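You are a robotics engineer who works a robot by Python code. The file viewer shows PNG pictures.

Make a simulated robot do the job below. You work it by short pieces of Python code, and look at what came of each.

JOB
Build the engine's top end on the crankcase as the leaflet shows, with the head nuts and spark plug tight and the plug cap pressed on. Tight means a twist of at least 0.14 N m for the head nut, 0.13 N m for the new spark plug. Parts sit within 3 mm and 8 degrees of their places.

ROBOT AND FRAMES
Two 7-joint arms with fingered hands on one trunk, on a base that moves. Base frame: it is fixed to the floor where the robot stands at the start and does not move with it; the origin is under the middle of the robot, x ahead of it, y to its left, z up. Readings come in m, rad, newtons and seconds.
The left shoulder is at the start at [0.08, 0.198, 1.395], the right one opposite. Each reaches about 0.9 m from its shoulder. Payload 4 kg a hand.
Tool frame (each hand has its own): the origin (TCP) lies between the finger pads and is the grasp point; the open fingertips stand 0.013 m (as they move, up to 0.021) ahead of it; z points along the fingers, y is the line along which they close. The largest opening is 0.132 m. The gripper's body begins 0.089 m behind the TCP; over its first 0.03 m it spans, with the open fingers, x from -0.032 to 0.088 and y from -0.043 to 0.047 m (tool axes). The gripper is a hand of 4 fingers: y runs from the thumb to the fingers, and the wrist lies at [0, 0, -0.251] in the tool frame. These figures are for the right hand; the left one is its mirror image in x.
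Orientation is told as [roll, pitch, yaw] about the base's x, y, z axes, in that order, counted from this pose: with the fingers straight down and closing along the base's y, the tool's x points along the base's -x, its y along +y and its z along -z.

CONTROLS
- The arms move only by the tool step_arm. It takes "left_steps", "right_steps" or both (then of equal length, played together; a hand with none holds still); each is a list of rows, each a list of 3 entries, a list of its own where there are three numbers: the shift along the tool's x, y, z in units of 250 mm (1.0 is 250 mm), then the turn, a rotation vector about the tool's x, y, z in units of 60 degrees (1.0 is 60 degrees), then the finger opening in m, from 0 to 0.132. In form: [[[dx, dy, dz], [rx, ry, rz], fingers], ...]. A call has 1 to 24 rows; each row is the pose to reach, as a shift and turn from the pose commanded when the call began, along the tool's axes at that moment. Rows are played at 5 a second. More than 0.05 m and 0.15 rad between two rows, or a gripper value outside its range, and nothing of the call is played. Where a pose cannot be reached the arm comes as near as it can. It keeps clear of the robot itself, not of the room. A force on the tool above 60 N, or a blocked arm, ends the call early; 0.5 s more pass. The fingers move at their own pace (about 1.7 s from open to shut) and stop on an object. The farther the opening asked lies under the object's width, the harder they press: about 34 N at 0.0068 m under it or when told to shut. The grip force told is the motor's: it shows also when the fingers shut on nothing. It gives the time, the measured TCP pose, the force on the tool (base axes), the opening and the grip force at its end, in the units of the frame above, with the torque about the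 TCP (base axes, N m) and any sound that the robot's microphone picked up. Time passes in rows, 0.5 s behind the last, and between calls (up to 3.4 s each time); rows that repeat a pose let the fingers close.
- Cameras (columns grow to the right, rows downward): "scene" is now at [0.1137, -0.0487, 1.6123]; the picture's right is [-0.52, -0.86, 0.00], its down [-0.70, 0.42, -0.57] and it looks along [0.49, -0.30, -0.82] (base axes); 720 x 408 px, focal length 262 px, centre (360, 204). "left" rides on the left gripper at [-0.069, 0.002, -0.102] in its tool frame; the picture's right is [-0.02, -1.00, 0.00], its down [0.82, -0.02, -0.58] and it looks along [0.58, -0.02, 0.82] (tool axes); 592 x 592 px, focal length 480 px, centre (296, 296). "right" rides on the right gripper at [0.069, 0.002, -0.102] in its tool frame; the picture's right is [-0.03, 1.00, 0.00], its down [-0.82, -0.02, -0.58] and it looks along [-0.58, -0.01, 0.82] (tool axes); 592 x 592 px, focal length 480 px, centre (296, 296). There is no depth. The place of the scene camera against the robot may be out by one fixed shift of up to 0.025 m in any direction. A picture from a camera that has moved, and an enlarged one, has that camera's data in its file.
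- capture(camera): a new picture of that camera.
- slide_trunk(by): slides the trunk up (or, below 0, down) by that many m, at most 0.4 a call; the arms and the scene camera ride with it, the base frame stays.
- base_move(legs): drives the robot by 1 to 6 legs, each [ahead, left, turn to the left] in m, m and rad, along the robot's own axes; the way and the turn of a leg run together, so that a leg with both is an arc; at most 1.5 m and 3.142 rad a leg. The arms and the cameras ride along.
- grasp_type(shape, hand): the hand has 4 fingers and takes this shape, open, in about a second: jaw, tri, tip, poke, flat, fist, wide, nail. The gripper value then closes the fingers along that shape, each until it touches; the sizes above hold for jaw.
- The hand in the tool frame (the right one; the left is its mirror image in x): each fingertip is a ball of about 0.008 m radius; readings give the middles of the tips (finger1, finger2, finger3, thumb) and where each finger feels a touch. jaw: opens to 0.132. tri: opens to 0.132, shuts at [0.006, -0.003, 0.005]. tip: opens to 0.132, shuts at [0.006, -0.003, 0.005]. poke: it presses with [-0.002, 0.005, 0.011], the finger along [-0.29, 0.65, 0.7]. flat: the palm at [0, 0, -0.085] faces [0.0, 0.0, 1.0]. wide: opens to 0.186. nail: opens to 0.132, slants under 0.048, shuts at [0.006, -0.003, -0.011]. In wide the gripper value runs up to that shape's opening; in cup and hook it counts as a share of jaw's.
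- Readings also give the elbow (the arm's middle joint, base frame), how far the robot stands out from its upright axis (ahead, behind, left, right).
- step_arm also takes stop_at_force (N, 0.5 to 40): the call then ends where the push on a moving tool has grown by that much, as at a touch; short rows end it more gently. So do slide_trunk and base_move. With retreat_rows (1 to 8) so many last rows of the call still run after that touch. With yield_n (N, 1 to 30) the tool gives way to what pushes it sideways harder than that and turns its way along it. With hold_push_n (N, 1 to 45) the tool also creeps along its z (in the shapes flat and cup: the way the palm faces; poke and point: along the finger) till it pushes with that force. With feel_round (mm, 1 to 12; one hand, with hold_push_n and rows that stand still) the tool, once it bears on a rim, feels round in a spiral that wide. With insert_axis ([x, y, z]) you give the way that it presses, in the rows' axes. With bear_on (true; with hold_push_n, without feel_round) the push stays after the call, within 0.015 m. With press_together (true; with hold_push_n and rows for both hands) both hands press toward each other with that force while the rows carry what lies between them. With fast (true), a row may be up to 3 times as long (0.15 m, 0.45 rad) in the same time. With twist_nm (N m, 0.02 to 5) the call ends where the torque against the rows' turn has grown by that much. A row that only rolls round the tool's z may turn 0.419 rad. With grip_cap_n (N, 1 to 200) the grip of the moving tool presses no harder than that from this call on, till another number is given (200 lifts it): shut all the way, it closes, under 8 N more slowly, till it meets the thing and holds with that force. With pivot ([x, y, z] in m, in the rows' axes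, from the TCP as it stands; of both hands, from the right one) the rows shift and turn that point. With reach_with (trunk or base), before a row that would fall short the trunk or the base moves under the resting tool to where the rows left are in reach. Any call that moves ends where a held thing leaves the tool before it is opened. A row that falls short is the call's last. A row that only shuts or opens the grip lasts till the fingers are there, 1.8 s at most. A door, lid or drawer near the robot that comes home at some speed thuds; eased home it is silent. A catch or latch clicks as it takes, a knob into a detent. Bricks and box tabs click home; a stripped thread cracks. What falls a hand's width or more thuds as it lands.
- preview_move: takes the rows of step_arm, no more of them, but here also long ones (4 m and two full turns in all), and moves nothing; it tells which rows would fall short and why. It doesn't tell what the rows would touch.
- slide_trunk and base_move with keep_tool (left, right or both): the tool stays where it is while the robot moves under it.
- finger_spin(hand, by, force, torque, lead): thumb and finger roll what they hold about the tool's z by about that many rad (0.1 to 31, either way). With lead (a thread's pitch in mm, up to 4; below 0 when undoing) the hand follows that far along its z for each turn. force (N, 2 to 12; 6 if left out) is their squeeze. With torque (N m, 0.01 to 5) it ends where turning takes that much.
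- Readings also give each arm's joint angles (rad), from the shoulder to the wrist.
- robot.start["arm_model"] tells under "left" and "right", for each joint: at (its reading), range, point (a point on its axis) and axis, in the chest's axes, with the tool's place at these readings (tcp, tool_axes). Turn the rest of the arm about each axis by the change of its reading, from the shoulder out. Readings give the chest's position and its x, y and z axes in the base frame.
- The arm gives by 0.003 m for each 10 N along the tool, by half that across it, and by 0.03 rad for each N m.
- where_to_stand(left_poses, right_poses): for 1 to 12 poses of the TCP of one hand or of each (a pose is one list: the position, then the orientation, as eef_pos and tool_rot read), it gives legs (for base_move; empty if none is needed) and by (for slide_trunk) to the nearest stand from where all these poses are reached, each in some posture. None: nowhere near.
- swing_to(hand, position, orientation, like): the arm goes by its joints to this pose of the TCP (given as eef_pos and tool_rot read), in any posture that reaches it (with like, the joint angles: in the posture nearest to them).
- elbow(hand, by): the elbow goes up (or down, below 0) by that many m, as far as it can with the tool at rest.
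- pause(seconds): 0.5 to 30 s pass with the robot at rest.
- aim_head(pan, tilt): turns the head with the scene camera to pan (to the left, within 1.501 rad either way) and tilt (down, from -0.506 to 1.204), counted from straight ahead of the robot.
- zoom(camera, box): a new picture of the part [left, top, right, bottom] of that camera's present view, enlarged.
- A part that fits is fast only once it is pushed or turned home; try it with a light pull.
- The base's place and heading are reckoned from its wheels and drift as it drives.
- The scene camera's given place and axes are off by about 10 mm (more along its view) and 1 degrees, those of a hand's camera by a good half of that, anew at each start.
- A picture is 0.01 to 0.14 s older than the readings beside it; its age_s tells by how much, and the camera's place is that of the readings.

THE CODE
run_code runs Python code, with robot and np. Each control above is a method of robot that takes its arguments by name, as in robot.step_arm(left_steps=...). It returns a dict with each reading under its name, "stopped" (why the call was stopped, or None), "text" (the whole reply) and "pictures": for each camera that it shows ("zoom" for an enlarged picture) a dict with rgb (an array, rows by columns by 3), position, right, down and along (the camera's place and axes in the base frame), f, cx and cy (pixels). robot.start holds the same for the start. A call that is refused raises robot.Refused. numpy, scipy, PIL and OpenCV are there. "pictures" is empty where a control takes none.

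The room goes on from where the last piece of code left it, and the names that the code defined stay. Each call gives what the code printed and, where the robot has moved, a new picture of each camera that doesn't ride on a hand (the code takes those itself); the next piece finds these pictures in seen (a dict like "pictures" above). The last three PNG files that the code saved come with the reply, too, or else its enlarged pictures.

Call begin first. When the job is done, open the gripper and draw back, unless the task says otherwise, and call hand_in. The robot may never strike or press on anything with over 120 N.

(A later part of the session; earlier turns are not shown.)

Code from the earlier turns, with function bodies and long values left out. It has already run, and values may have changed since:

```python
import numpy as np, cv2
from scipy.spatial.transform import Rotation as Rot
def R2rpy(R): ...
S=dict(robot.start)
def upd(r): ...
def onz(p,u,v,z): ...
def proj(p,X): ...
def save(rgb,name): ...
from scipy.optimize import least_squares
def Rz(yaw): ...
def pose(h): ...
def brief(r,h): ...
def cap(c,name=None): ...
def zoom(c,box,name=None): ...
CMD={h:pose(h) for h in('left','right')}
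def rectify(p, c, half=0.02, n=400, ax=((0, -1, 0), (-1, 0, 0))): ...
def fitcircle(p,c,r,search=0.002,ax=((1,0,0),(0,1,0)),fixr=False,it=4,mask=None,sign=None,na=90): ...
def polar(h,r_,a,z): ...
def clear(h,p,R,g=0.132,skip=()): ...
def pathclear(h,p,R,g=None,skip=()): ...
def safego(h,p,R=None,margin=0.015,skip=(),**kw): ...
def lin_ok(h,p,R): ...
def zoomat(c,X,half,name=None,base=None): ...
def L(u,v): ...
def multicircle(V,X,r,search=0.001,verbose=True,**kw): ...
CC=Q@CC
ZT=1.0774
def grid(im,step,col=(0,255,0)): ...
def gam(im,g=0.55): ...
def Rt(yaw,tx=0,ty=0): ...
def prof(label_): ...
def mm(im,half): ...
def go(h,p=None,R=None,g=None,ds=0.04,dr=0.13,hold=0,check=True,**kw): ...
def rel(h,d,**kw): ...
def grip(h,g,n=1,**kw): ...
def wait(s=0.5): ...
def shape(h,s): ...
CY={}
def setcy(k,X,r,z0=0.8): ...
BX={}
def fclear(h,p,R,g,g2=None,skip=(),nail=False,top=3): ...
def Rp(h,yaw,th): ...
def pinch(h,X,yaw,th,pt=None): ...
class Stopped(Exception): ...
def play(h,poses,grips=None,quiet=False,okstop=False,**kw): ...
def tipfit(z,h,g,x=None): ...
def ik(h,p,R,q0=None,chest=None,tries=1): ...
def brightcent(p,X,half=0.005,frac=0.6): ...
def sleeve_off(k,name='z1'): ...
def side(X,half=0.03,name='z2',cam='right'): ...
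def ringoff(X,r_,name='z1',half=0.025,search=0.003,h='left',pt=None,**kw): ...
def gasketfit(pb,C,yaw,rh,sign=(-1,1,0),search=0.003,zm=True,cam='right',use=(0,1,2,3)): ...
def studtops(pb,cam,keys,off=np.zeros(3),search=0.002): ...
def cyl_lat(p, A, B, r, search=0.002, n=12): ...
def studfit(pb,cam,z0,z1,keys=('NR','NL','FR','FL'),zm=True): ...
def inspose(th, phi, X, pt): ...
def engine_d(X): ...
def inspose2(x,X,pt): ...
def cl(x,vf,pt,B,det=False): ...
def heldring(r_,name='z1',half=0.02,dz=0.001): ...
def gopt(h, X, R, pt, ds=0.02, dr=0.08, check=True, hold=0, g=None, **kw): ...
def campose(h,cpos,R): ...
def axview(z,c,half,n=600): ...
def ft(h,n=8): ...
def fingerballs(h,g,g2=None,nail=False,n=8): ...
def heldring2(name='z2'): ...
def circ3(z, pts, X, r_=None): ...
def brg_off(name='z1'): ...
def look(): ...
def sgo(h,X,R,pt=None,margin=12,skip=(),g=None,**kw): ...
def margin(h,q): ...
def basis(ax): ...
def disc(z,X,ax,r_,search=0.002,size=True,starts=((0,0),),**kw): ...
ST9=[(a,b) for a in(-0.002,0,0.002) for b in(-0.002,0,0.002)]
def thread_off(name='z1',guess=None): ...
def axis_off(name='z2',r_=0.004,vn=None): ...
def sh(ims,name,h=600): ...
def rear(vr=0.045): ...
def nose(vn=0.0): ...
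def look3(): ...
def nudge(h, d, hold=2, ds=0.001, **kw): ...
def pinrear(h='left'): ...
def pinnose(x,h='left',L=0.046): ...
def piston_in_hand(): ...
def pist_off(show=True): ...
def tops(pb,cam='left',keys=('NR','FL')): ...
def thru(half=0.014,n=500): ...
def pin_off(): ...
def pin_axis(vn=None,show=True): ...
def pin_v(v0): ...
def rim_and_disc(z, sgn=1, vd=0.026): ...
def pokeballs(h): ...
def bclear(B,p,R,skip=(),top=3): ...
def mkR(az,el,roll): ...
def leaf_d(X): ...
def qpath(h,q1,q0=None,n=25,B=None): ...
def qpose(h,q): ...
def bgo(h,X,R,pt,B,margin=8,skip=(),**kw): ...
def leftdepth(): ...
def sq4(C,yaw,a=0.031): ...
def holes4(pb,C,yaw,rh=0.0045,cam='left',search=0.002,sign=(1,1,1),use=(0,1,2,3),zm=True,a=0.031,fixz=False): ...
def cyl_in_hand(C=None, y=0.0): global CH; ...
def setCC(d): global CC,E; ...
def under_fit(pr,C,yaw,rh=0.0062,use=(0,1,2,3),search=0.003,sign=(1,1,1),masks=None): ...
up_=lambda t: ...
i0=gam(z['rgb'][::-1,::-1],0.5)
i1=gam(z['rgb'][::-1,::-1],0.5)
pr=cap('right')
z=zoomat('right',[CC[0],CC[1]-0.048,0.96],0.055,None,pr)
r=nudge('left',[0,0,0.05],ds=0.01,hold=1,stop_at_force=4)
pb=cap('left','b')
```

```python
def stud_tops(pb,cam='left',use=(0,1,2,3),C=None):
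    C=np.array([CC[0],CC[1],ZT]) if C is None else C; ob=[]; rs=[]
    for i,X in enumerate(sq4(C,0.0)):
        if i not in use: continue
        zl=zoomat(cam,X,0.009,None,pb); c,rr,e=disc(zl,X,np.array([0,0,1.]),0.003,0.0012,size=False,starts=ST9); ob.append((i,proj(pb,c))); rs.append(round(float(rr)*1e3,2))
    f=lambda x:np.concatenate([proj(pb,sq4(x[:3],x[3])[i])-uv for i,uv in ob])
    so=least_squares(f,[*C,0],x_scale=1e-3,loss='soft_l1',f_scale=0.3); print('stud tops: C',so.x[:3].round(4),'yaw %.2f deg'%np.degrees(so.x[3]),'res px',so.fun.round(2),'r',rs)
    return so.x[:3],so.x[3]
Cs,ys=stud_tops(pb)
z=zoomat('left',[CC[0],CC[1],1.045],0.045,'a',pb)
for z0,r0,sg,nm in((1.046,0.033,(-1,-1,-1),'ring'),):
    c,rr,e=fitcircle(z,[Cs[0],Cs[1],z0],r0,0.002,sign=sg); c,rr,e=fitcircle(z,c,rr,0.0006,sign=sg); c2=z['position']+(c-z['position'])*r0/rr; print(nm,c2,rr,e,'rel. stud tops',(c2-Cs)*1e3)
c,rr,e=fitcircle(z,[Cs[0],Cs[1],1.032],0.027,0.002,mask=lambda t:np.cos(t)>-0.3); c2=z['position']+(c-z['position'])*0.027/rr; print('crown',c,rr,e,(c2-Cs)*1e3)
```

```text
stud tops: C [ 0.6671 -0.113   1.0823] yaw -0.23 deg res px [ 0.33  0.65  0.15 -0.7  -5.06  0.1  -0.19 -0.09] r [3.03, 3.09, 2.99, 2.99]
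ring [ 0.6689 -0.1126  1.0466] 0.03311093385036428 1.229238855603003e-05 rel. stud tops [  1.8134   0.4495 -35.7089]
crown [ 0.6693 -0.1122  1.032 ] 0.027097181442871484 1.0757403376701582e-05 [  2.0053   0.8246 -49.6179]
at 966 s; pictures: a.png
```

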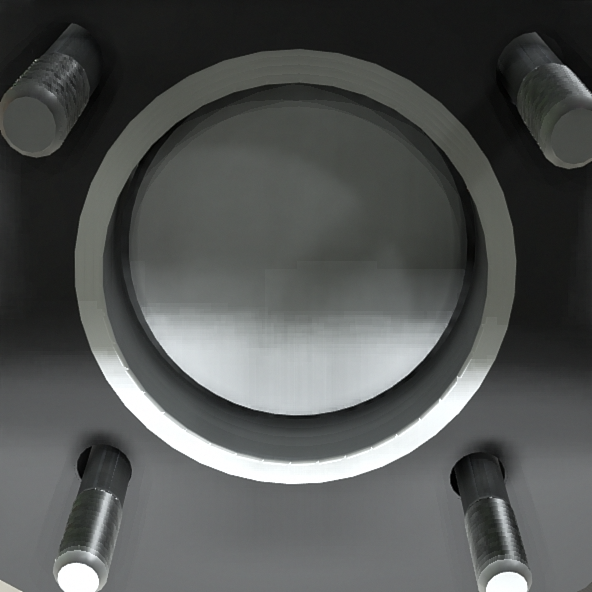

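```python
CY.pop('pist',None); BX.pop('rod',None)
BX['cylinder']=([CC[0]-0.06,CC[1]-0.06,0.8],[CC[0]+0.06,CC[1]+0.06,1.047]); BX['port']=([CC[0]-0.095,CC[1]-0.017,0.8],[CC[0],CC[1]+0.017,1.015])
sgo('left',np.array([0.67,0.0,1.14]),Rz(-np.pi),margin=15)
sgo('left',np.array([0.66,0.14,1.10]),Rp('left',-2.0,0.3),margin=15,g=0.06)
tr,Rr=pose('right')
sgo('right',tr+[0,-0.04,0.07],Rr,margin=14)
OG=np.array([0.72,-0.42,0.865])
for yaw in (np.pi/2,):
    R=Rz(yaw); print(ik('right',OG+[0,0,0.12],R),ik('right',OG,R),lin_ok('right',OG+[0,0,0.16],R))
```

```text
L t=967.2 pos [0.6702 0.0001 1.1395] rpy [-0.005 -0.005  3.141] F [-0.4  0.1  1.4]  T [ 0.03  0.01 -0.04] w 0.1308 gf 0.2
L t=970.0 pos [0.6598 0.1414 1.0998] rpy [-0.003 -0.299 -1.996] F [-0.2 -0.1 -0.6]  T [0.01 0.   0.02] w 0.0589 gf 0.1
R t=971.8 pos [ 0.6927 -0.3081  1.082 ] rpy [-0.016 -1.277  1.393] F [-0.3 -0.4  0.5]  T [ 0.02 -0.03  0.01] w 0.1178 gf 0.1
(np.float64(4.240144487877178e-05), array([ 0.1887,  0.7964,  0.1538,  0.7661,  0.73  , -2.1226, -2.6341])) (np.float64(0.03780435488800667), array([ 0.1888,  1.0933, -0.21  ,  0.3296,  0.3952, -1.3909, -2.9688])) True
at 972 s; pictures: scene
```

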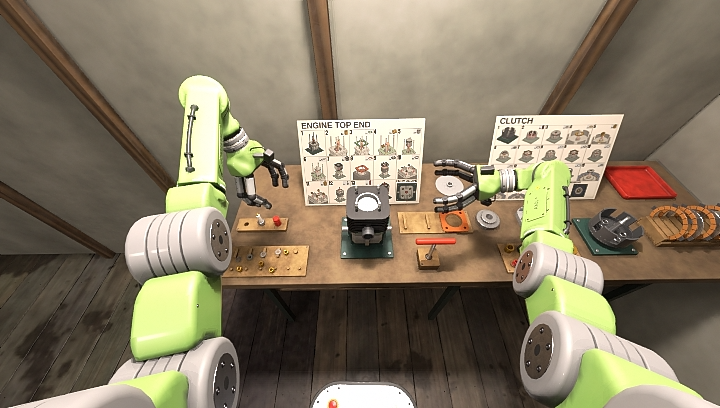

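```python
RG=Rz(-np.pi/2)
sgo('right',np.array([0.69,-0.40,1.08]),Rz(0.8),margin=20,g=0.108)
sgo('right',np.array([0.70,-0.40,1.06]),Rz(-0.4),margin=20)
sgo('right',np.array([0.71,-0.41,1.05]),RG,margin=20)
r=upd(robot.slide_trunk(by=-0.07)); 
for h in('left','right'): CMD[h]=pose(h); brief(r,h)
print(S['right_joint angles'],ik('right',OG,RG))
sgo('right',np.array([0.72,-0.42,0.94]),RG,margin=15,hold=2)
pr=cap('right','a')
```

```text
R t=974.8 pos [ 0.6919 -0.3987  1.0812] rpy [-0.002  0.008  0.798] F [ 0.4 -0.4 -0.7]  T [0.02 0.   0.01] w 0.1061 gf 0.1
R t=977.8 pos [ 0.6994 -0.3999  1.0598] rpy [ 0.005 -0.003 -0.397] F [-0.5  0.1 -0.1]  T [-0.02  0.01  0.  ] w 0.1061 gf 0.1
R t=980.7 pos [ 0.7106 -0.4114  1.0486] rpy [-0.003  0.003 -1.57 ] F [-0.1  0.7  0.9]  T [-0.01 -0.    0.  ] w 0.1061 gf 0.1
L t=982.0 pos [0.6605 0.1418 1.0317] rpy [-0.004 -0.295 -1.998] F [-0.4 -0.6 -0.1]  T [-0.02 -0.03  0.  ] w 0.0589 gf 0.1
R t=982.0 pos [ 0.7107 -0.4101  0.9814] rpy [-0.002  0.003 -1.57 ] F [ 0.5 -0.6  0.1]  T [ 0.03 -0.    0.  ] w 0.1061 gf 0.0
[0.18, 0.6, 0.791, 0.375, 0.784, -2.206, 0.565] (np.float64(5.4520840997228e-05), array([ 0.1903,  0.7842,  0.3329,  0.3576,  0.5511, -1.7752,  0.3268]))
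R t=983.8 pos [ 0.7212 -0.4207  0.9376] rpy [ 0.002 -0.006 -1.57 ] F [-0.   0.1 -0.1] mF [0.37 0.11 0.1 ] T [-0.03 -0.01  0.01] w 0.1061 gf 0.1
at 984 s; pictures: scene, a.png
```

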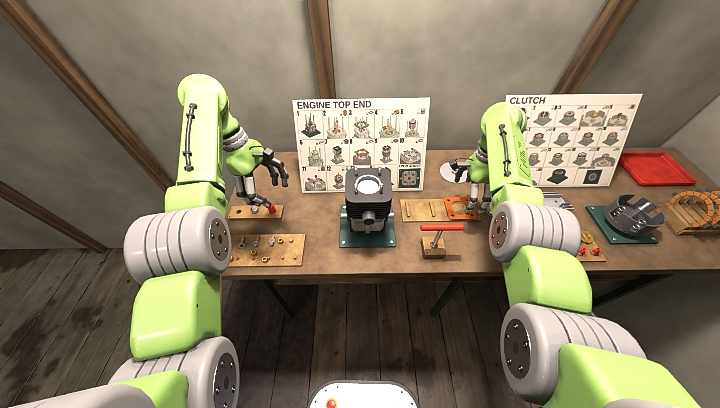

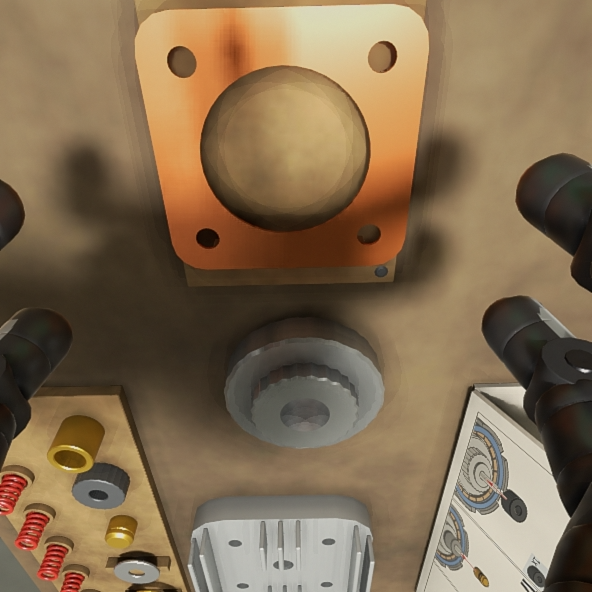

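```python
H=np.array([onz(pr,*uv,0.866) for uv in((181,61),(382,56),(207,238),(369,234))]); print(H.round(4))
OG,OY=gasketfit(pr,H.mean(0),0.0,0.0046,sign=(-1,0.5,0.5),search=0.002)
OG,OY=gasketfit(pr,OG,OY,0.0046,sign=(-1,0.5,0.5),search=0.001)
save(grid(rectify(pr,OG,0.07,700),50),'a.png')
H=np.array([onz(pr,*uv,0.866) for uv in((235,543),(329,541),(242,586),(326,584))]); print(H.round(4))
print(onz(pr,304,385,0.865))
```

```text
[[ 0.6931 -0.3852  0.866 ]
 [ 0.7549 -0.3854  0.866 ]
 [ 0.6928 -0.4471  0.866 ]
 [ 0.7549 -0.4472  0.866 ]]
fit [ 0.7238 -0.417   0.8663  0.0192] px 2.37 r [np.float64(4.52), np.float64(4.47), np.float64(4.47), np.float64(4.49)]
fit [ 0.7236 -0.4171  0.8655  0.0161] px 1.56 r [np.float64(4.42), np.float64(4.3), np.float64(4.42), np.float64(4.5)]
[[ 0.6806 -0.6776  0.866 ]
 [ 0.7432 -0.6776  0.866 ]
 [ 0.6796 -0.7407  0.866 ]
 [ 0.742  -0.7402  0.866 ]]
[ 0.7288 -0.5299  0.865 ]
at 984 s; pictures: a.png
```

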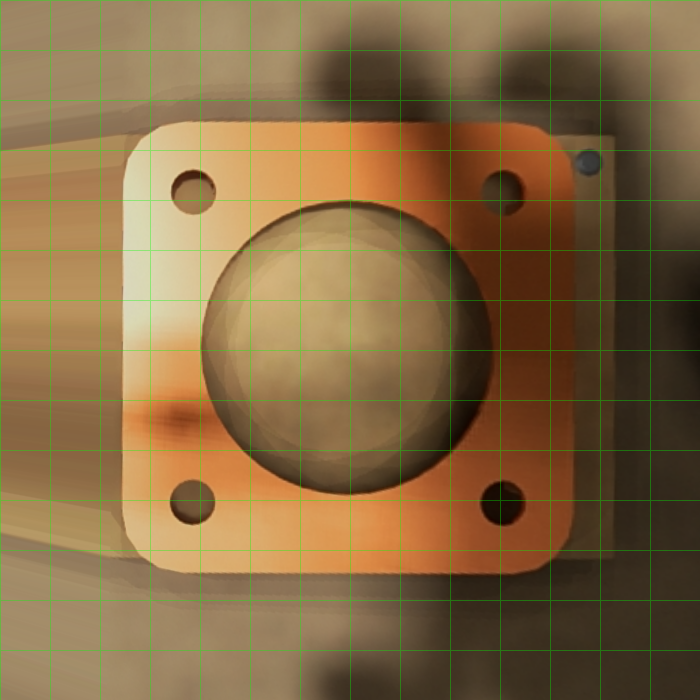

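```python
OG,OY=holes4(pr,[0.724,-0.4165,0.8657],0.0,rh=0.00455,cam='right',search=0.001)
RG=Rz(-np.pi/2+OY)
go('right',OG+[0,0,0.025],RG,ds=0.008,hold=2,stop_at_force=3)
pr=cap('right'); tp,tR=pr['tool']; G1,y1=holes4(pr,OG,OY,rh=0.00455,cam='right',search=0.002); print((G1-tp)*1e3,np.degrees(y1-R2rpy(tR)[2]))
d=G1-tp
r=nudge('right',d+[0,0,0.0042],ds=0.003,hold=2,stop_at_force=3)
pr=cap('right','a'); tp,tR=pr['tool']; G1,y1=holes4(pr,G1,y1,rh=0.00455,cam='right',search=0.002); print((G1-tp)*1e3,np.degrees(y1-R2rpy(tR)[2]))
```

```text
holes: C [ 0.7241 -0.4167  0.8653] yaw -0.11 deg res px 0.76 r [np.float64(4.56), np.float64(4.55), np.float64(4.47), np.float64(4.55)]
R t=986.2 pos [ 0.7247 -0.4178  0.8896] rpy [ 0.     0.004 -1.568] F [-0.2 -0.1  0.2] mF [-0.25  0.2  -0.3 ] T [ 0.02  0.01 -0.01] w 0.1061 gf 0.0
holes: C [ 0.7242 -0.4175  0.8647] yaw -0.11 deg res px 0.99 r [np.float64(4.49), np.float64(4.56), np.float64(4.49), np.float64(4.57)]
[ -0.5676  -0.2106 -25.1244] 89.77217654285904
R t=988.4 pos [ 0.7236 -0.419   0.8697] rpy [ 0.     0.004 -1.568] F [-0.1 -0.  -0.8] mF [-0.18 -0.02 -0.24] T [ 0.01  0.   -0.05] w 0.1061 gf 0.0
holes: C [ 0.7236 -0.4178  0.8643] yaw -0.08 deg res px 1.28 r [np.float64(4.5), np.float64(4.58), np.float64(4.51), np.float64(4.58)]
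[ 0.1368  0.291  -5.1941] 89.78684119259403
at 988 s; pictures: scene, a.png
```

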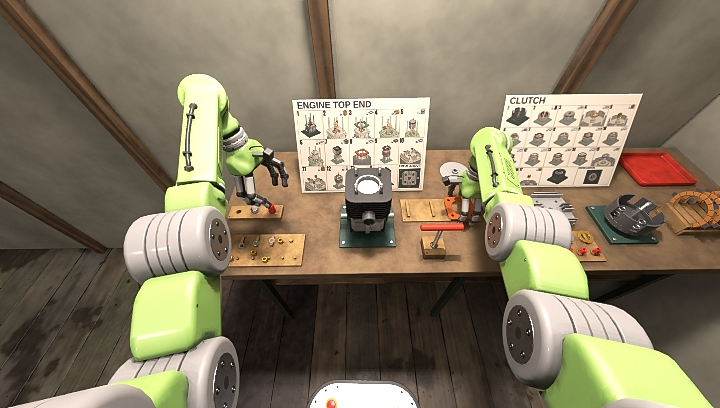

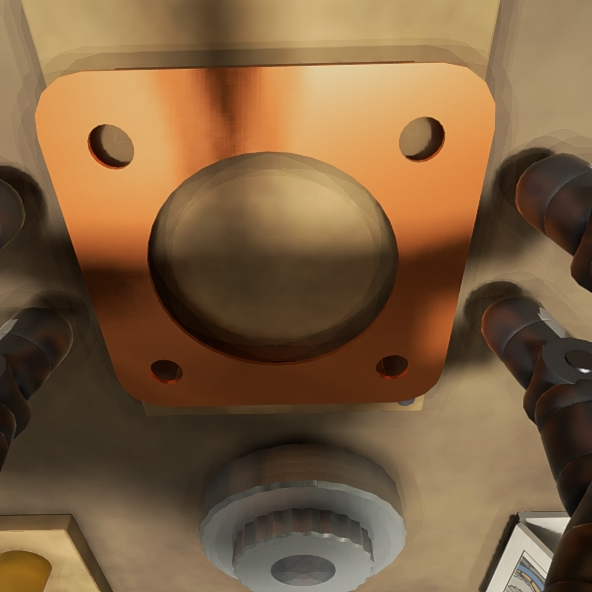

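```python
r=nudge('right',[0,0,-0.0012],hold=2,stop_at_force=3)
r=play('right',[CMD['right']]*4,0.079,grip_cap_n=7); print(r['right_fingertips'])
pa=cap('right')
r=nudge('right',[0,0,0.016],ds=0.003,hold=2); print(r['right_fingertips'])
pr=cap('right'); sh([pa['rgb'],pr['rgb']],'a')
```

```text
R t=990.1 pos [ 0.7214 -0.4171  0.8687] rpy [-0.002  0.005 -1.57 ] F [ 0.2  0.3 -0.3] mF [-0.27  0.03  0.21] T [ 0.   -0.01  0.  ] w 0.1061 gf 0.1
R t=992.2 pos [ 0.723  -0.4179  0.8694] rpy [ 0.     0.005 -1.57 ] F [1.1 0.5 0.4] mF [ 1.54 -0.02  0.25] T [ 0.04 -0.06 -0.06] w 0.0773 gf 0.0
   | right_touch: [[0.0218, 0.0461, 0.0144], [-0.0188, 0.0488, -0.0168], [-0.0174, -0.0402, 0.0043], -]
[[0.0174, 0.0454, 0.005], [-0.018, 0.0451, 0.0053], [-0.0179, -0.0463, 0.005], [0.0176, -0.05, 0.0062]]
   (cmd reset; err 0.0149 0.007)
R t=992.9 pos [ 0.7225 -0.4179  0.8693] rpy [-0.001  0.005 -1.569] F [-0.4 -0.9 -0.1]  T [ 0.    0.   -0.01] w 0.0802 gf 0.0
   | right_touch: [-, [-0.0181, 0.047, 0.0064], -, [0.0178, -0.0407, 0.0075]] | stopped in row 1 (right hand): the held thing left the tool; the commanded pose is now the measured one
Traceback (most recent call last):
  File "code219", line 5, in <module>
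    r=nudge('right',[0,0,0.016],ds=0.003,hold=2); print(r['right_fingertips'])
  File "code131", line 5, in nudge
    return play(h,ps_+[ps_[-1]]*hold,None,**kw)
  File "code43", line 6, in play
    if r['stopped'] and not(okstop or 'stop_at_force' in kw or 'twist_nm' in kw or 'feel_round' in kw): raise Stopped(r['stopped'])
                                                                                                        ^^^^^^^^^^^^^^^^^^^^^^^^^^^
Stopped: stopped in row 1 (right hand): the held thing left the tool; the commanded pose is now the measured one
at 993 s; pictures: scene
```

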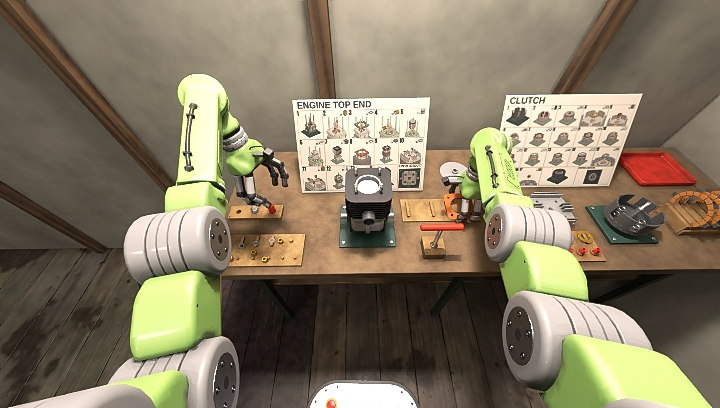

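```python
pr=cap('right'); sh([pa['rgb'],pr['rgb']],'a'); zs=zoom('scene',[425,170,505,235],'b'); print(S['right_fingertips'])
```

```text
[[0.0179, 0.048, 0.0044], [-0.0179, 0.0478, 0.0058], [-0.0176, -0.0484, 0.0048], [0.0171, -0.0482, 0.0058]]
at 993 s; pictures: a.png, b.png
```

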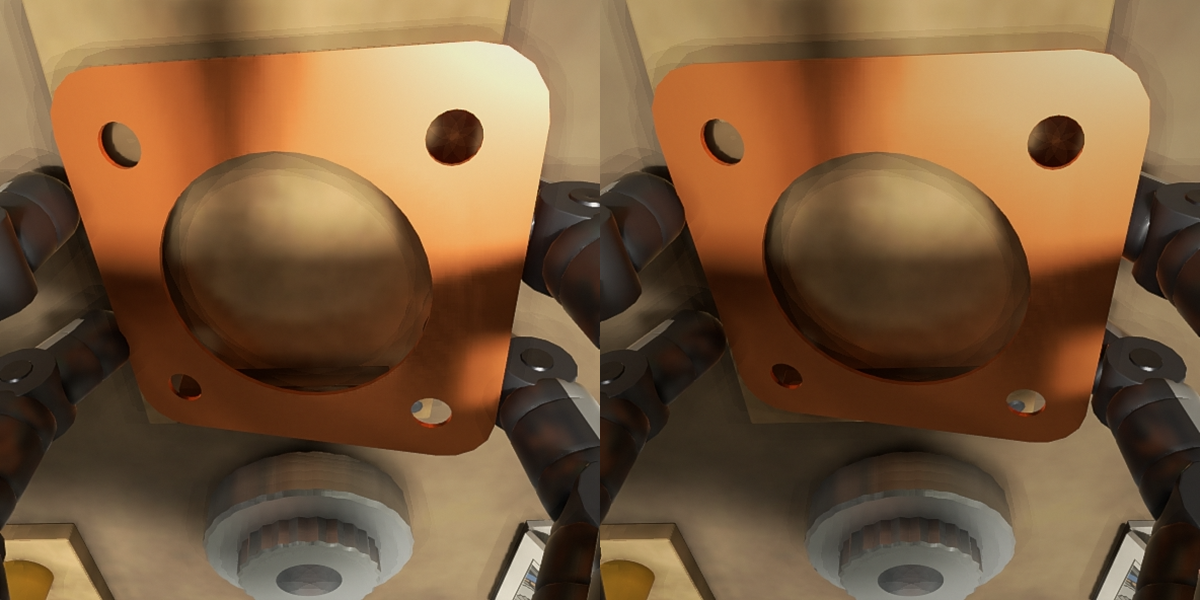

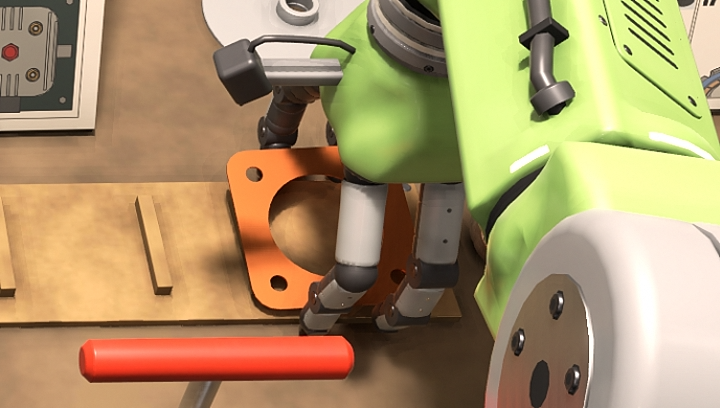

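```python
CMD['right']=pose('right')
for g in (0.086,0.092,0.098,0.108):
    r=play('right',[CMD['right']]*2,g,quiet=True,okstop=True)
brief(r,'right')
pr=cap('right','a'); tp,tR=pr['tool']
```

```text
R t=996.5 pos [ 0.7226 -0.4179  0.8692] rpy [-0.003  0.006 -1.57 ] F [-0.9 -0.6  0.2] mF [-0.14 -0.05 -0.05] T [-0.01  0.03 -0.01] w 0.1052 gf 0.1
at 997 s; pictures: scene, a.png
```

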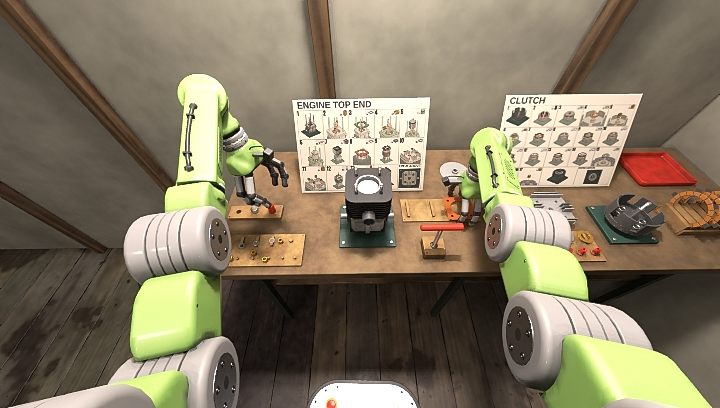

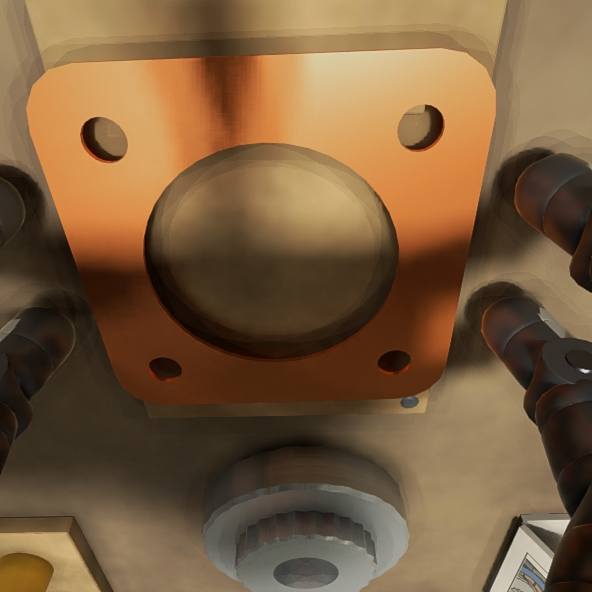

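```python
def og_in_tool(G,y,show=True):
    pr=cap('right'); tp,tR=pr['tool']; G,y=holes4(pr,G,y,rh=0.00455,cam='right',search=0.002,sign=None)
    c,rr,e=fitcircle(pr,G,0.0292,0.0015,mask=lambda t:np.sin(t)>-0.2)
    print('in tool',(tR.T@(G-tp)*1e3).round(2),'dyaw %.2f'%(np.degrees(y-R2rpy(tR)[2])-90),'bore r %.2f'%(rr*1e3)); return G,y,tp,tR
H=np.array([onz(pr,*uv,0.865) for uv in((104,139),(421,127),(165,368),(394,362))]); print(H.round(4))
G1,y1,tp,tR=og_in_tool(H.mean(0),0.01)
G1,y1,tp,tR=og_in_tool(G1,y1)
z=zoomat('right',sq4(G1,y1)[1],0.008,'a',pr); z=zoomat('right',G1+[0,-0.029,0],0.012,'b',pr); print(S['right_fingertips'])
```

```text
[[ 0.6908 -0.3839  0.865 ]
 [ 0.7531 -0.3832  0.865 ]
 [ 0.6915 -0.446   0.865 ]
 [ 0.7537 -0.4455  0.865 ]]
holes: C [ 0.7223 -0.4148  0.8652] yaw 0.60 deg res px 1.62 r [np.float64(4.31), np.float64(4.58), np.float64(4.58), np.float64(4.58)]
in tool [ 2.4  -0.1   3.88] dyaw 0.53 bore r 29.45
holes: C [ 0.7223 -0.4147  0.8655] yaw 0.64 deg res px 0.11 r [np.float64(4.58), np.float64(4.57), np.float64(4.57), np.float64(4.57)]
in tool [ 2.44 -0.11  3.53] dyaw 0.58 bore r 29.35
[[0.0177, 0.0625, 0.0051], [-0.0179, 0.0619, 0.005], [-0.018, -0.0611, 0.0052], [0.0185, -0.0621, 0.0055]]
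at 997 s; pictures: a.png, b.png
```

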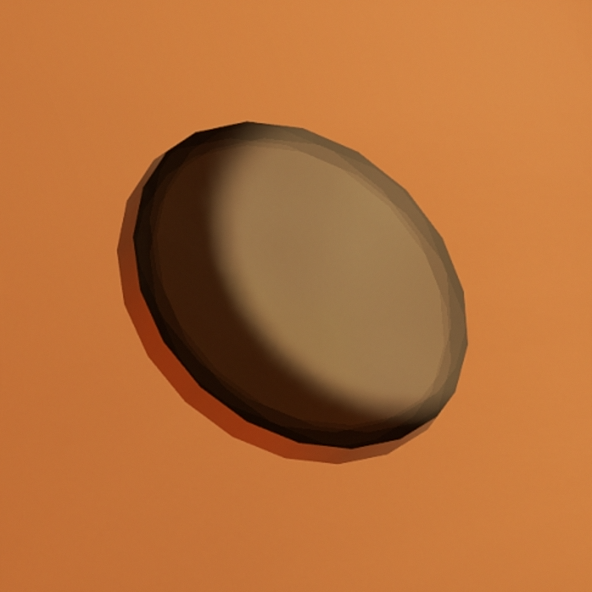

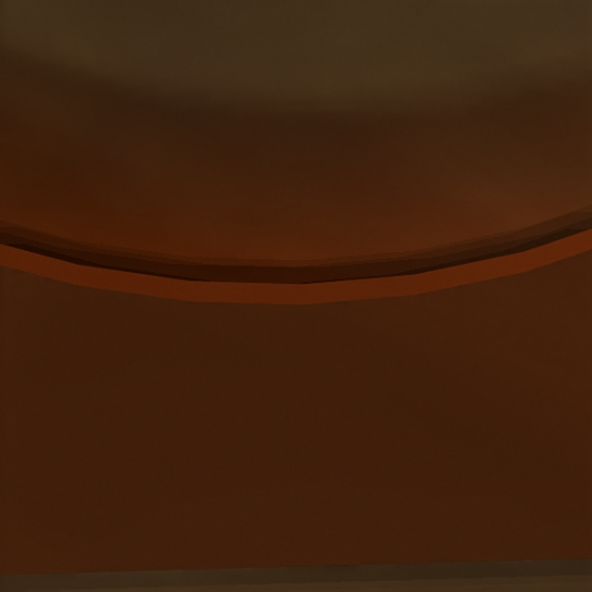

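```python
def servo_og(tz=0.0052,tol=0.0004,n=4):
    global G1,y1
    for i in range(n):
        G1,y1,tp,tR=og_in_tool(G1,y1); x=tR.T@(G1-tp)-[0,0,tz]; dy=y1-R2rpy(tR)[2]-np.pi/2
        if abs(x[2])<tol and np.hypot(x[0],x[1])<0.0009: break
        p,R=CMD['right']; R2=Rot.from_euler('z',dy).as_matrix()@R
        play('right',[(p+tR@x*0.9,R2)]*3,quiet=True)
servo_og()
r=play('right',[CMD['right']]*2,0.094,quiet=True)
G1,y1,tp,tR=og_in_tool(G1,y1); print(S['right_fingertips'])
```

```text
holes: C [ 0.7223 -0.4147  0.8656] yaw 0.65 deg res px 0.11 r [np.float64(4.56), np.float64(4.56), np.float64(4.56), np.float64(4.55)]
in tool [ 2.44 -0.11  3.53] dyaw 0.58 bore r 29.34
holes: C [ 0.7221 -0.4138  0.8656] yaw 0.71 deg res px 0.05 r [np.float64(4.56), np.float64(4.55), np.float64(4.56), np.float64(4.55)]
in tool [ 0.43 -0.19  5.37] dyaw 0.05 bore r 29.37
holes: C [ 0.7214 -0.4137  0.8653] yaw 0.57 deg res px 0.77 r [np.float64(4.56), np.float64(4.29), np.float64(4.56), np.float64(4.34)]
in tool [ 0.82 -0.83  5.51] dyaw -0.09 bore r 29.40
[[0.018, 0.0538, 0.0064], [-0.0181, 0.0556, 0.0048], [-0.0181, -0.0552, 0.0064], [0.0174, -0.0555, 0.0064]]
at 999 s; pictures: scene, 2119_zoom.png, 2120_zoom.png, 2121_zoom.png
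```

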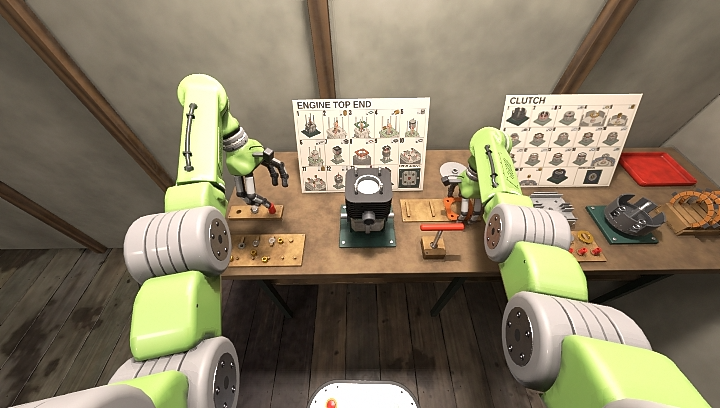

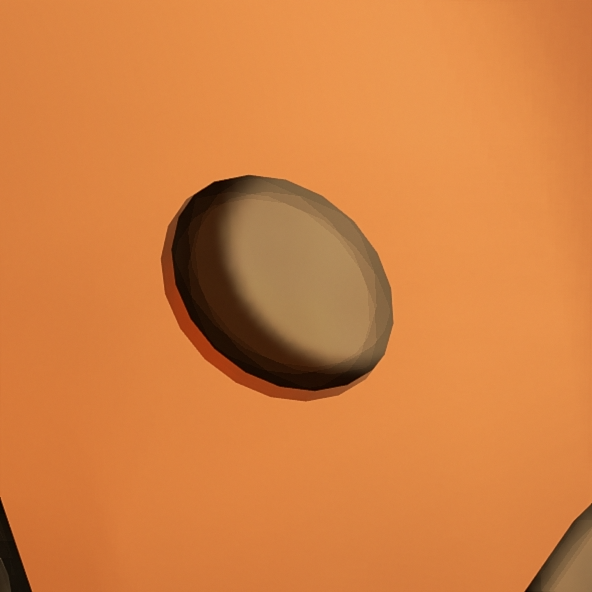

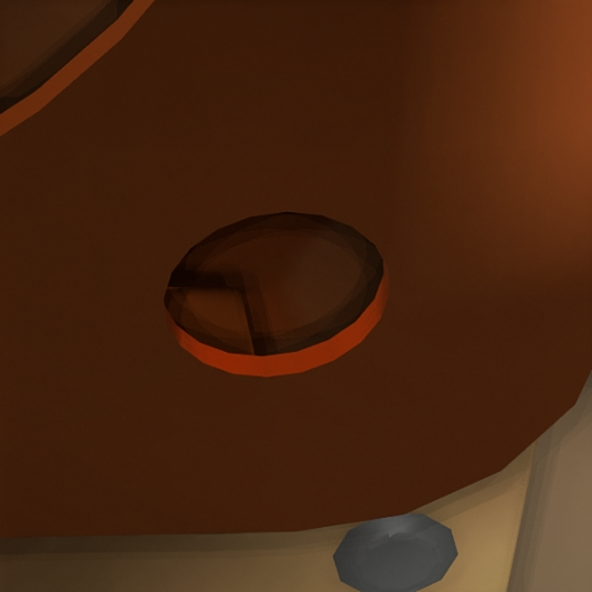

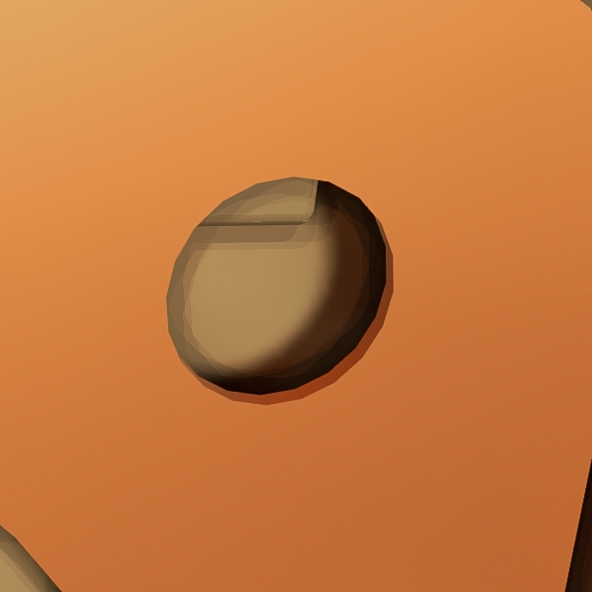

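```python
r=play('right',[CMD['right']]*4,0.083,grip_cap_n=5); print(r['right_fingertips'])
G1,y1,tp,tR=og_in_tool(G1,y1)
pr=cap('right','a')
```

```text
R t=1000.1 pos [ 0.7225 -0.4149  0.8706] rpy [-0.002  0.004 -1.562] F [-0.2 -0.1  0.4] mF [-0.02 -0.16 -0.06] T [ 0.03 -0.   -0.02] w 0.0873 gf 4.9
   | right_touch: [[0.018, 0.045, 0.0052], [-0.0181, 0.0432, 0.0049], [-0.0189, -0.046, 0.0048], [0.0181, -0.0451, 0.0053]]
[[0.0181, 0.0511, 0.0045], [-0.0182, 0.0513, 0.005], [-0.018, -0.0516, 0.0049], [0.0179, -0.0507, 0.0057]]
holes: C [ 0.7217 -0.4138  0.8655] yaw 0.04 deg res px 0.58 r [np.float64(4.57), np.float64(4.3), np.float64(4.58), np.float64(4.57)]
in tool [ 0.72 -0.56  5.25] dyaw -0.54 bore r 29.36
at 1000 s; pictures: scene, a.png
```

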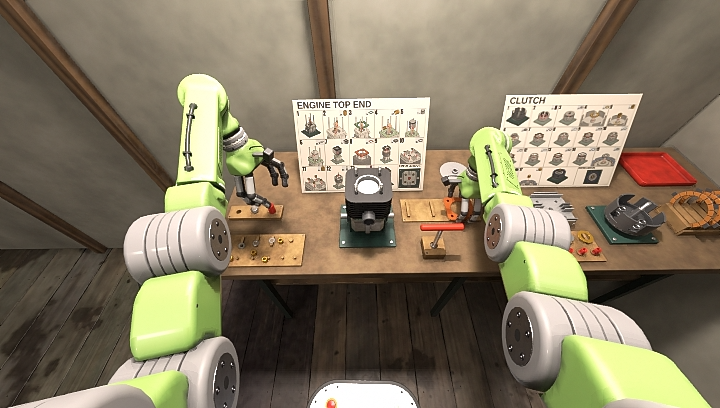

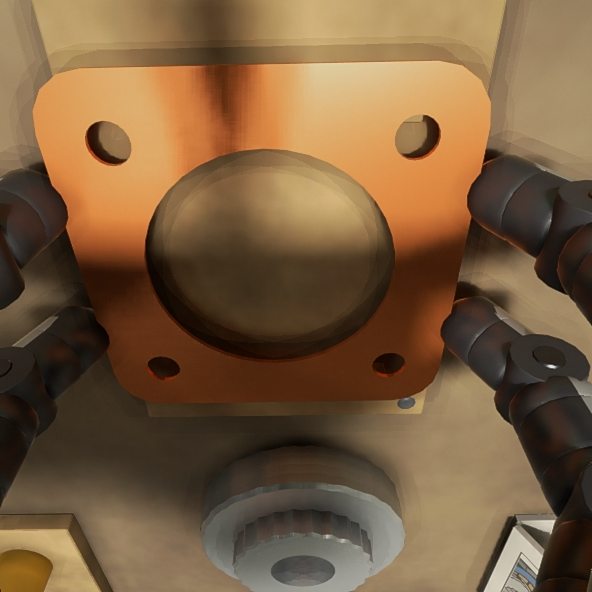

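```python
def plate_in_hand(h,PH_,rh=0.00457,sign=None,quiet=False,search=0.001):
    pb=cap(h); tp,tR=pb['tool']
    ob=[]; pts=[np.array([x,y_,0]) for x in(-0.031,0.031) for y_ in(-0.031,0.031)]
    Rc=Rot.from_rotvec(PH_[3:]).as_matrix(); ax=(tR@Rc[:,0],tR@Rc[:,1]); rs=[]
    for m in pts:
        X=tp+tR@(PH_[:3]+Rc@m); z=zoomat(h,X,0.011,None,pb)
        # only the rim's near half, which is a true outline of the top face
        v=X-z['position']; a0=np.arctan2(v@ax[1],v@ax[0]); mk=lambda t:np.cos(t-a0)<0.25
        c,rr,e=fitcircle(z,X,rh,search,ax=ax,fixr=True,sign=sign,mask=mk); c,rr,e=fitcircle(z,c,rh,0.0004,ax=ax,sign=sign,fixr=True,mask=mk); ob.append(proj(pb,c)); rs.append(round(float(e)*1e3,3))
    f=lambda x:np.concatenate([proj(pb,tp+tR@(x[:3]+Rot.from_rotvec(x[3:]).as_matrix()@m))-uv for m,uv in zip(pts,ob)])
    so=least_squares(f,PH_,x_scale=[1e-3]*3+[0.02]*3)
    if not quiet: print('plate in tool',(so.x[:3]*1e3).round(2),'rot deg',np.degrees(so.x[3:]).round(2),'res %.2f'%np.abs(so.fun).max(),rs)
    return so.x,pb
GH=np.array([0.0007,-0.0005,0.00525,0,0,0.009])
GH,pr=plate_in_hand('right',GH)
r=nudge('right',[0,0,0.012],ds=0.002,hold=2)
GH,pr=plate_in_hand('right',GH); r=wait(3); brief(r,'right'); GH,pr=plate_in_hand('right',GH); save(pr['rgb'],'a.png')
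```

```text
plate in tool [ 0.69 -0.63  5.14] rot deg [-0.21 -0.24  0.39] res 0.02 [0.013, 0.012, 0.015, 0.014]
R t=1001.8 pos [ 0.7219 -0.4156  0.8822] rpy [-0.001  0.005 -1.56 ] F [ 0.1 -0.1 -1. ] mF [-0.24 -0.16 -1.25] T [-0.04  0.03 -0.03] w 0.0873 gf 5.0
   | right_touch: [[0.0181, 0.0442, 0.0046], [-0.0186, 0.0436, 0.0055], [-0.0178, -0.0453, 0.0065], [0.0186, -0.0441, 0.0055]]
plate in tool [ 0.68 -0.65  5.32] rot deg [-0.45 -0.53  0.36] res 0.02 [0.013, 0.01, 0.019, 0.015]
R t=1004.8 pos [ 0.722  -0.4155  0.8822] rpy [-0.001  0.005 -1.56 ] F [ 0.3 -0.  -0.6] mF [-0.04  0.18 -0.26] T [-0.05 -0.03  0.01] w 0.0873 gf 4.9
   | right_touch: [[0.0177, 0.045, 0.0051], [-0.0178, 0.0439, 0.0049], [-0.0179, -0.0464, 0.0056], [0.0176, -0.0452, 0.0063]]
plate in tool [ 0.68 -0.65  5.33] rot deg [-0.48 -0.58  0.37] res 0.01 [0.01, 0.009, 0.012, 0.011]
at 1005 s; pictures: scene, a.png
```

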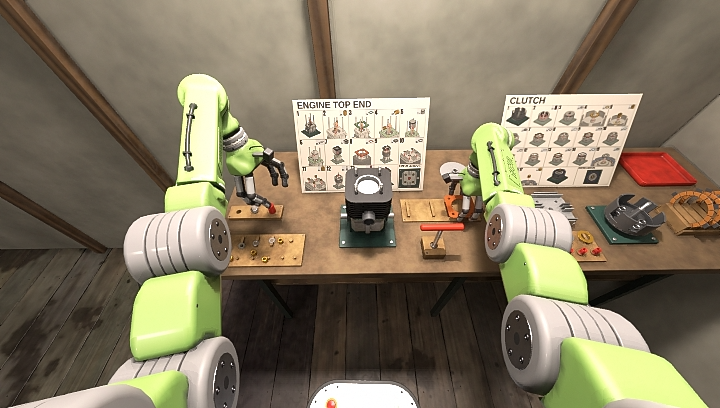

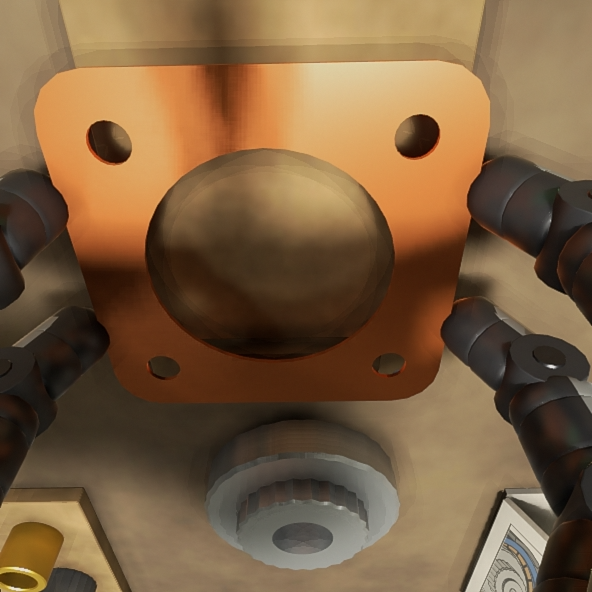

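```python
go('right',np.array([0.715,-0.40,1.05]),RG,ds=0.015)
r=upd(robot.slide_trunk(by=0.07))
for h in('left','right'): CMD[h]=pose(h); brief(r,h)
RG2=Rz(-np.pi/2)@Rot.from_rotvec(-GH[3:]).as_matrix()
sgo('right',np.array([0.69,-0.25,1.115]),RG2,GH[:3],margin=15,ds=0.02)
sgo('right',np.array([CC[0],CC[1],1.10]),RG2,GH[:3],margin=10,ds=0.015,hold=2)
print(S['right_joint angles'])
GH,pr=plate_in_hand('right',GH); save(pr['rgb'],'a.png')
```

```text
R t=1007.8 pos [ 0.7141 -0.4001  1.0498] rpy [-0.002  0.006 -1.569] F [-0.  -0.4 -0.5]  T [-0.03 -0.01  0.01] w 0.0869 gf 4.6
   | right_touch: [[0.0178, 0.0448, 0.005], [-0.0187, 0.0442, 0.0048], [-0.0174, -0.0464, 0.0061], [0.0173, -0.045, 0.0063]]
L t=1009.2 pos [0.659  0.141  1.1005] rpy [-0.004 -0.298 -1.995] F [ 0.6  0.4 -0.8]  T [0.   0.   0.01] w 0.0589 gf 0.1
   | right_touch: [[0.0177, 0.0448, 0.0058], [-0.0178, 0.0442, 0.0052], [-0.0181, -0.0457, 0.005], [0.0181, -0.0456, 0.0061]]
R t=1009.2 pos [ 0.7144 -0.3989  1.1203] rpy [-0.003  0.006 -1.568] F [-0.1 -0.9 -0.9]  T [ 0.02 -0.01 -0.04] w 0.0869 gf 5.7
   | right_touch: [[0.0177, 0.0448, 0.0058], [-0.0178, 0.0442, 0.0052], [-0.0181, -0.0457, 0.005], [0.0181, -0.0456, 0.0061]]
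R t=1011.9 pos [ 0.6917 -0.2508  1.1211] rpy [-0.003  0.006 -1.568] F [-0.5  0.5 -0.3]  T [0.05 0.04 0.01] w 0.0869 gf 5.1
   | right_touch: [[0.0178, 0.0448, 0.0056], [-0.0186, 0.0441, 0.0053], [-0.0177, -0.0464, 0.0063], [0.0172, -0.045, 0.0068]]
R t=1014.7 pos [ 0.6708 -0.1135  1.1036] rpy [-0.008  0.007 -1.562] F [-0.1 -1.2 -0.2] mF [-0.14  0.56 -0.57] T [0.02 0.03 0.  ] w 0.0869 gf 5.2
   | right_touch: [[0.0178, 0.0449, 0.0045], [-0.0182, 0.0434, 0.0046], [-0.0175, -0.0458, 0.0059], [0.0178, -0.045, 0.0077]]
[-0.354, 0.532, 1.152, 0.199, 0.93, -2.412, 1.234]
plate in tool [ 0.68 -0.69  5.66] rot deg [-0.84 -0.54  0.35] res 0.02 [0.011, 0.011, 0.013, 0.013]
at 1015 s; pictures: scene, a.png
```

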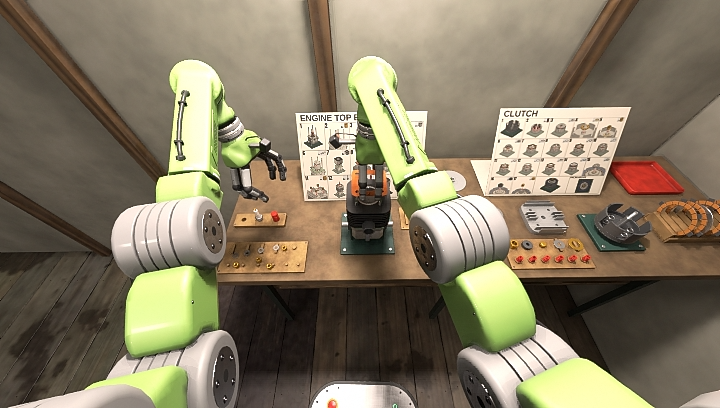

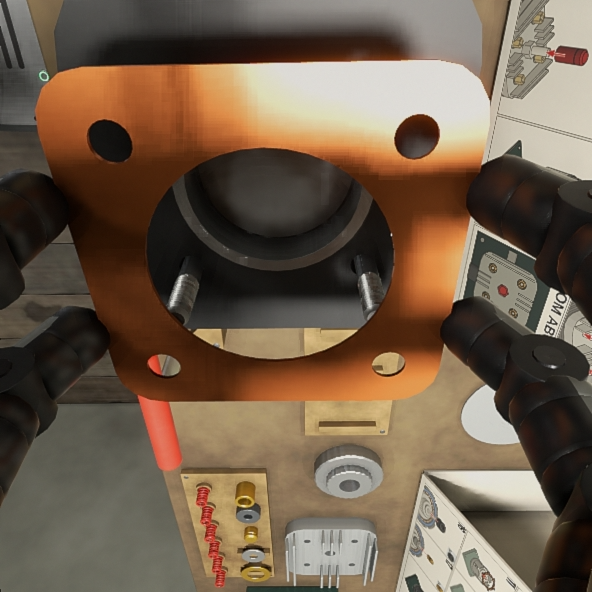

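```python
r=gopt('right',np.array([CC[0],CC[1],1.082]),RG2,GH[:3],ds=0.002,hold=2,stop_at_force=1.5)
GH,pr=plate_in_hand('right',GH); tp,tR=pr['tool']; G=tp+tR@GH[:3]; print(G)
def quad(pr,C,cam='right',half=0.009,n=300):
    ims=[gam(rectify(zoomat(cam,X,0.012,None,pr),X,half,n),0.6) for X in sq4(C,0.0)]
    return np.vstack([np.hstack([ims[3],ims[2]]),np.hstack([ims[1],ims[0]])])
save(grid(quad(pr,np.array([G[0],G[1],G[2]])),300/18*2),'a.png'); save(pr['rgb'],'b.png')
```

```text
R t=1016.9 pos [ 0.6709 -0.1138  1.0864] rpy [-0.01   0.007 -1.562] F [0.7 0.3 0.7] mF [-0.3  -0.1  -1.24] T [ 0.01 -0.01  0.  ] w 0.0869 gf 5.3
   | right_touch: [[0.0176, 0.0445, 0.0045], [-0.0172, 0.0439, 0.0043], [-0.0183, -0.0458, 0.0058], [0.0186, -0.0452, 0.007]]
plate in tool [ 0.7  -0.69  5.71] rot deg [-0.92 -0.55  0.35] res 0.01 [0.008, 0.012, 0.014, 0.014]
[ 0.6702 -0.1124  1.0812]
at 1017 s; pictures: scene, a.png, b.png
```

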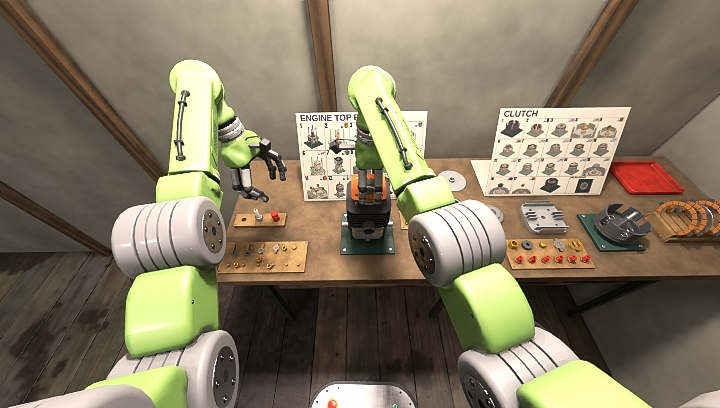

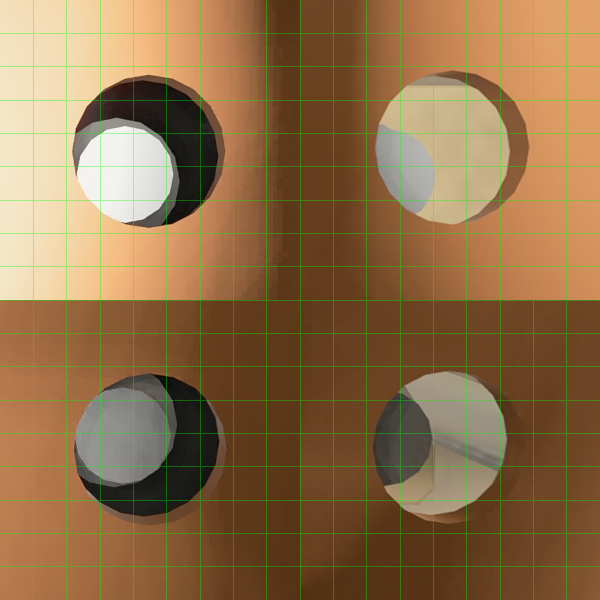

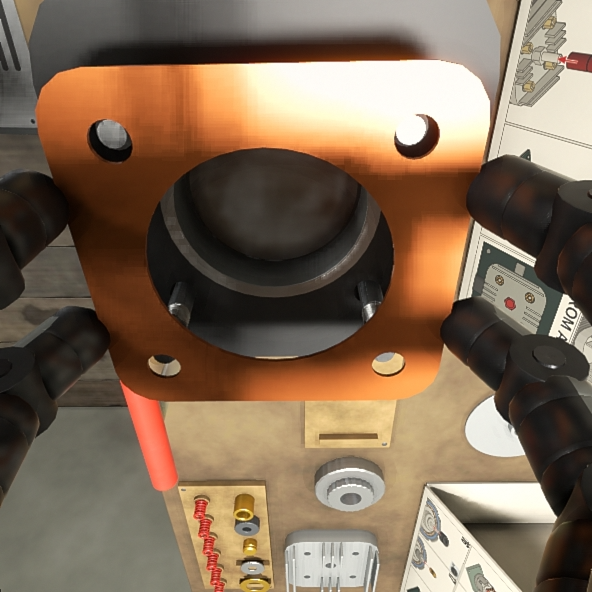

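```python
r=nudge('right',[-0.0004,0.0001,0],hold=1,quiet=True)
r=nudge('right',[0,0,-0.008],ds=0.001,hold=2,stop_at_force=1.5)
GH,pr=plate_in_hand('right',GH); save(pr['rgb'],'a.png')
if not r['stopped'] and GH[2]>0.004:
    r=nudge('right',[0,0,-0.013],ds=0.001,hold=2,stop_at_force=1.5)
    pr=cap('right','b')
```

```text
(cmd reset; err 0.0010 0.004)
R t=1020.2 pos [ 0.6707 -0.114   1.0794] rpy [-0.008  0.007 -1.562] F [ 1.   0.4 -0.3] mF [ 1.   -0.07 -0.45] T [-0.    0.01  0.  ] w 0.0835 gf 0.1
   | right_touch: [[0.0174, 0.044, 0.0071], [-0.0182, 0.0428, 0.0053], -, -] | stopped in row 10 (right hand): the force on the tool changed by as much as was asked; the commanded pose now lies on the row's line, as far along as the tool got
plate in tool [ 0.85 -0.65  4.3 ] rot deg [-1.52  1.07  0.57] res 0.40 [0.017, 0.02, 0.019, 0.011]
at 1020 s; pictures: scene, a.png
```

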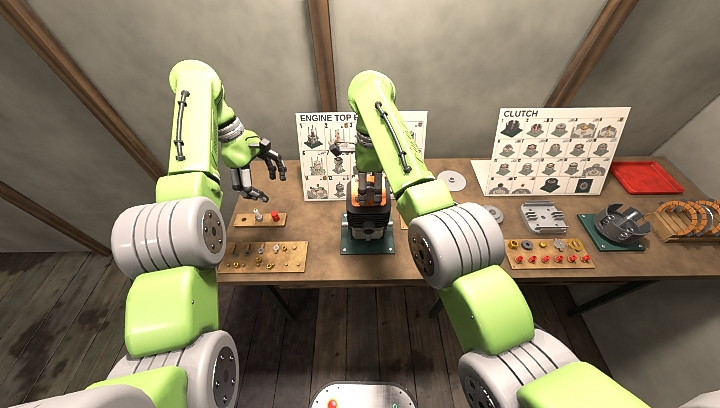

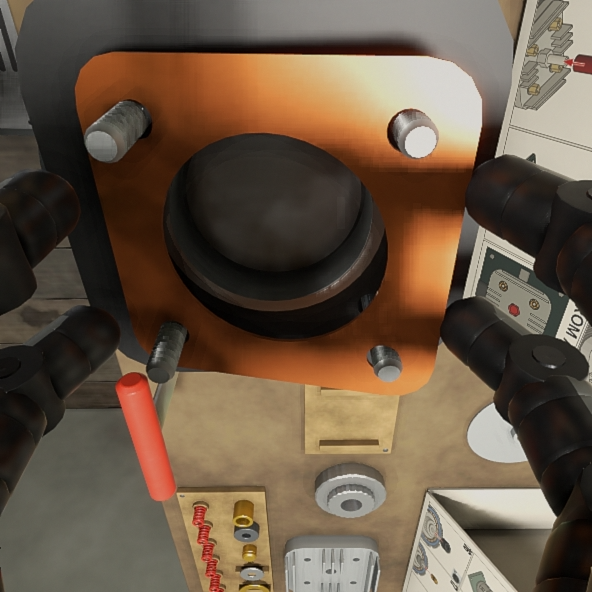

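```python
r=grip('right',0.104,n=4,okstop=True)
pr=cap('right','a'); zs=zoom('scene',[335,165,405,225],'b')
```

```text
R t=1021.7 pos [ 0.671 -0.114  1.079] rpy [-0.01   0.007 -1.562] F [-0.4 -0.2 -0.1] mF [ 0.09 -0.03 -0.14] T [-0.01 -0.01  0.03] w 0.1038 gf 0.2
at 1022 s; pictures: scene, a.png, b.png
```

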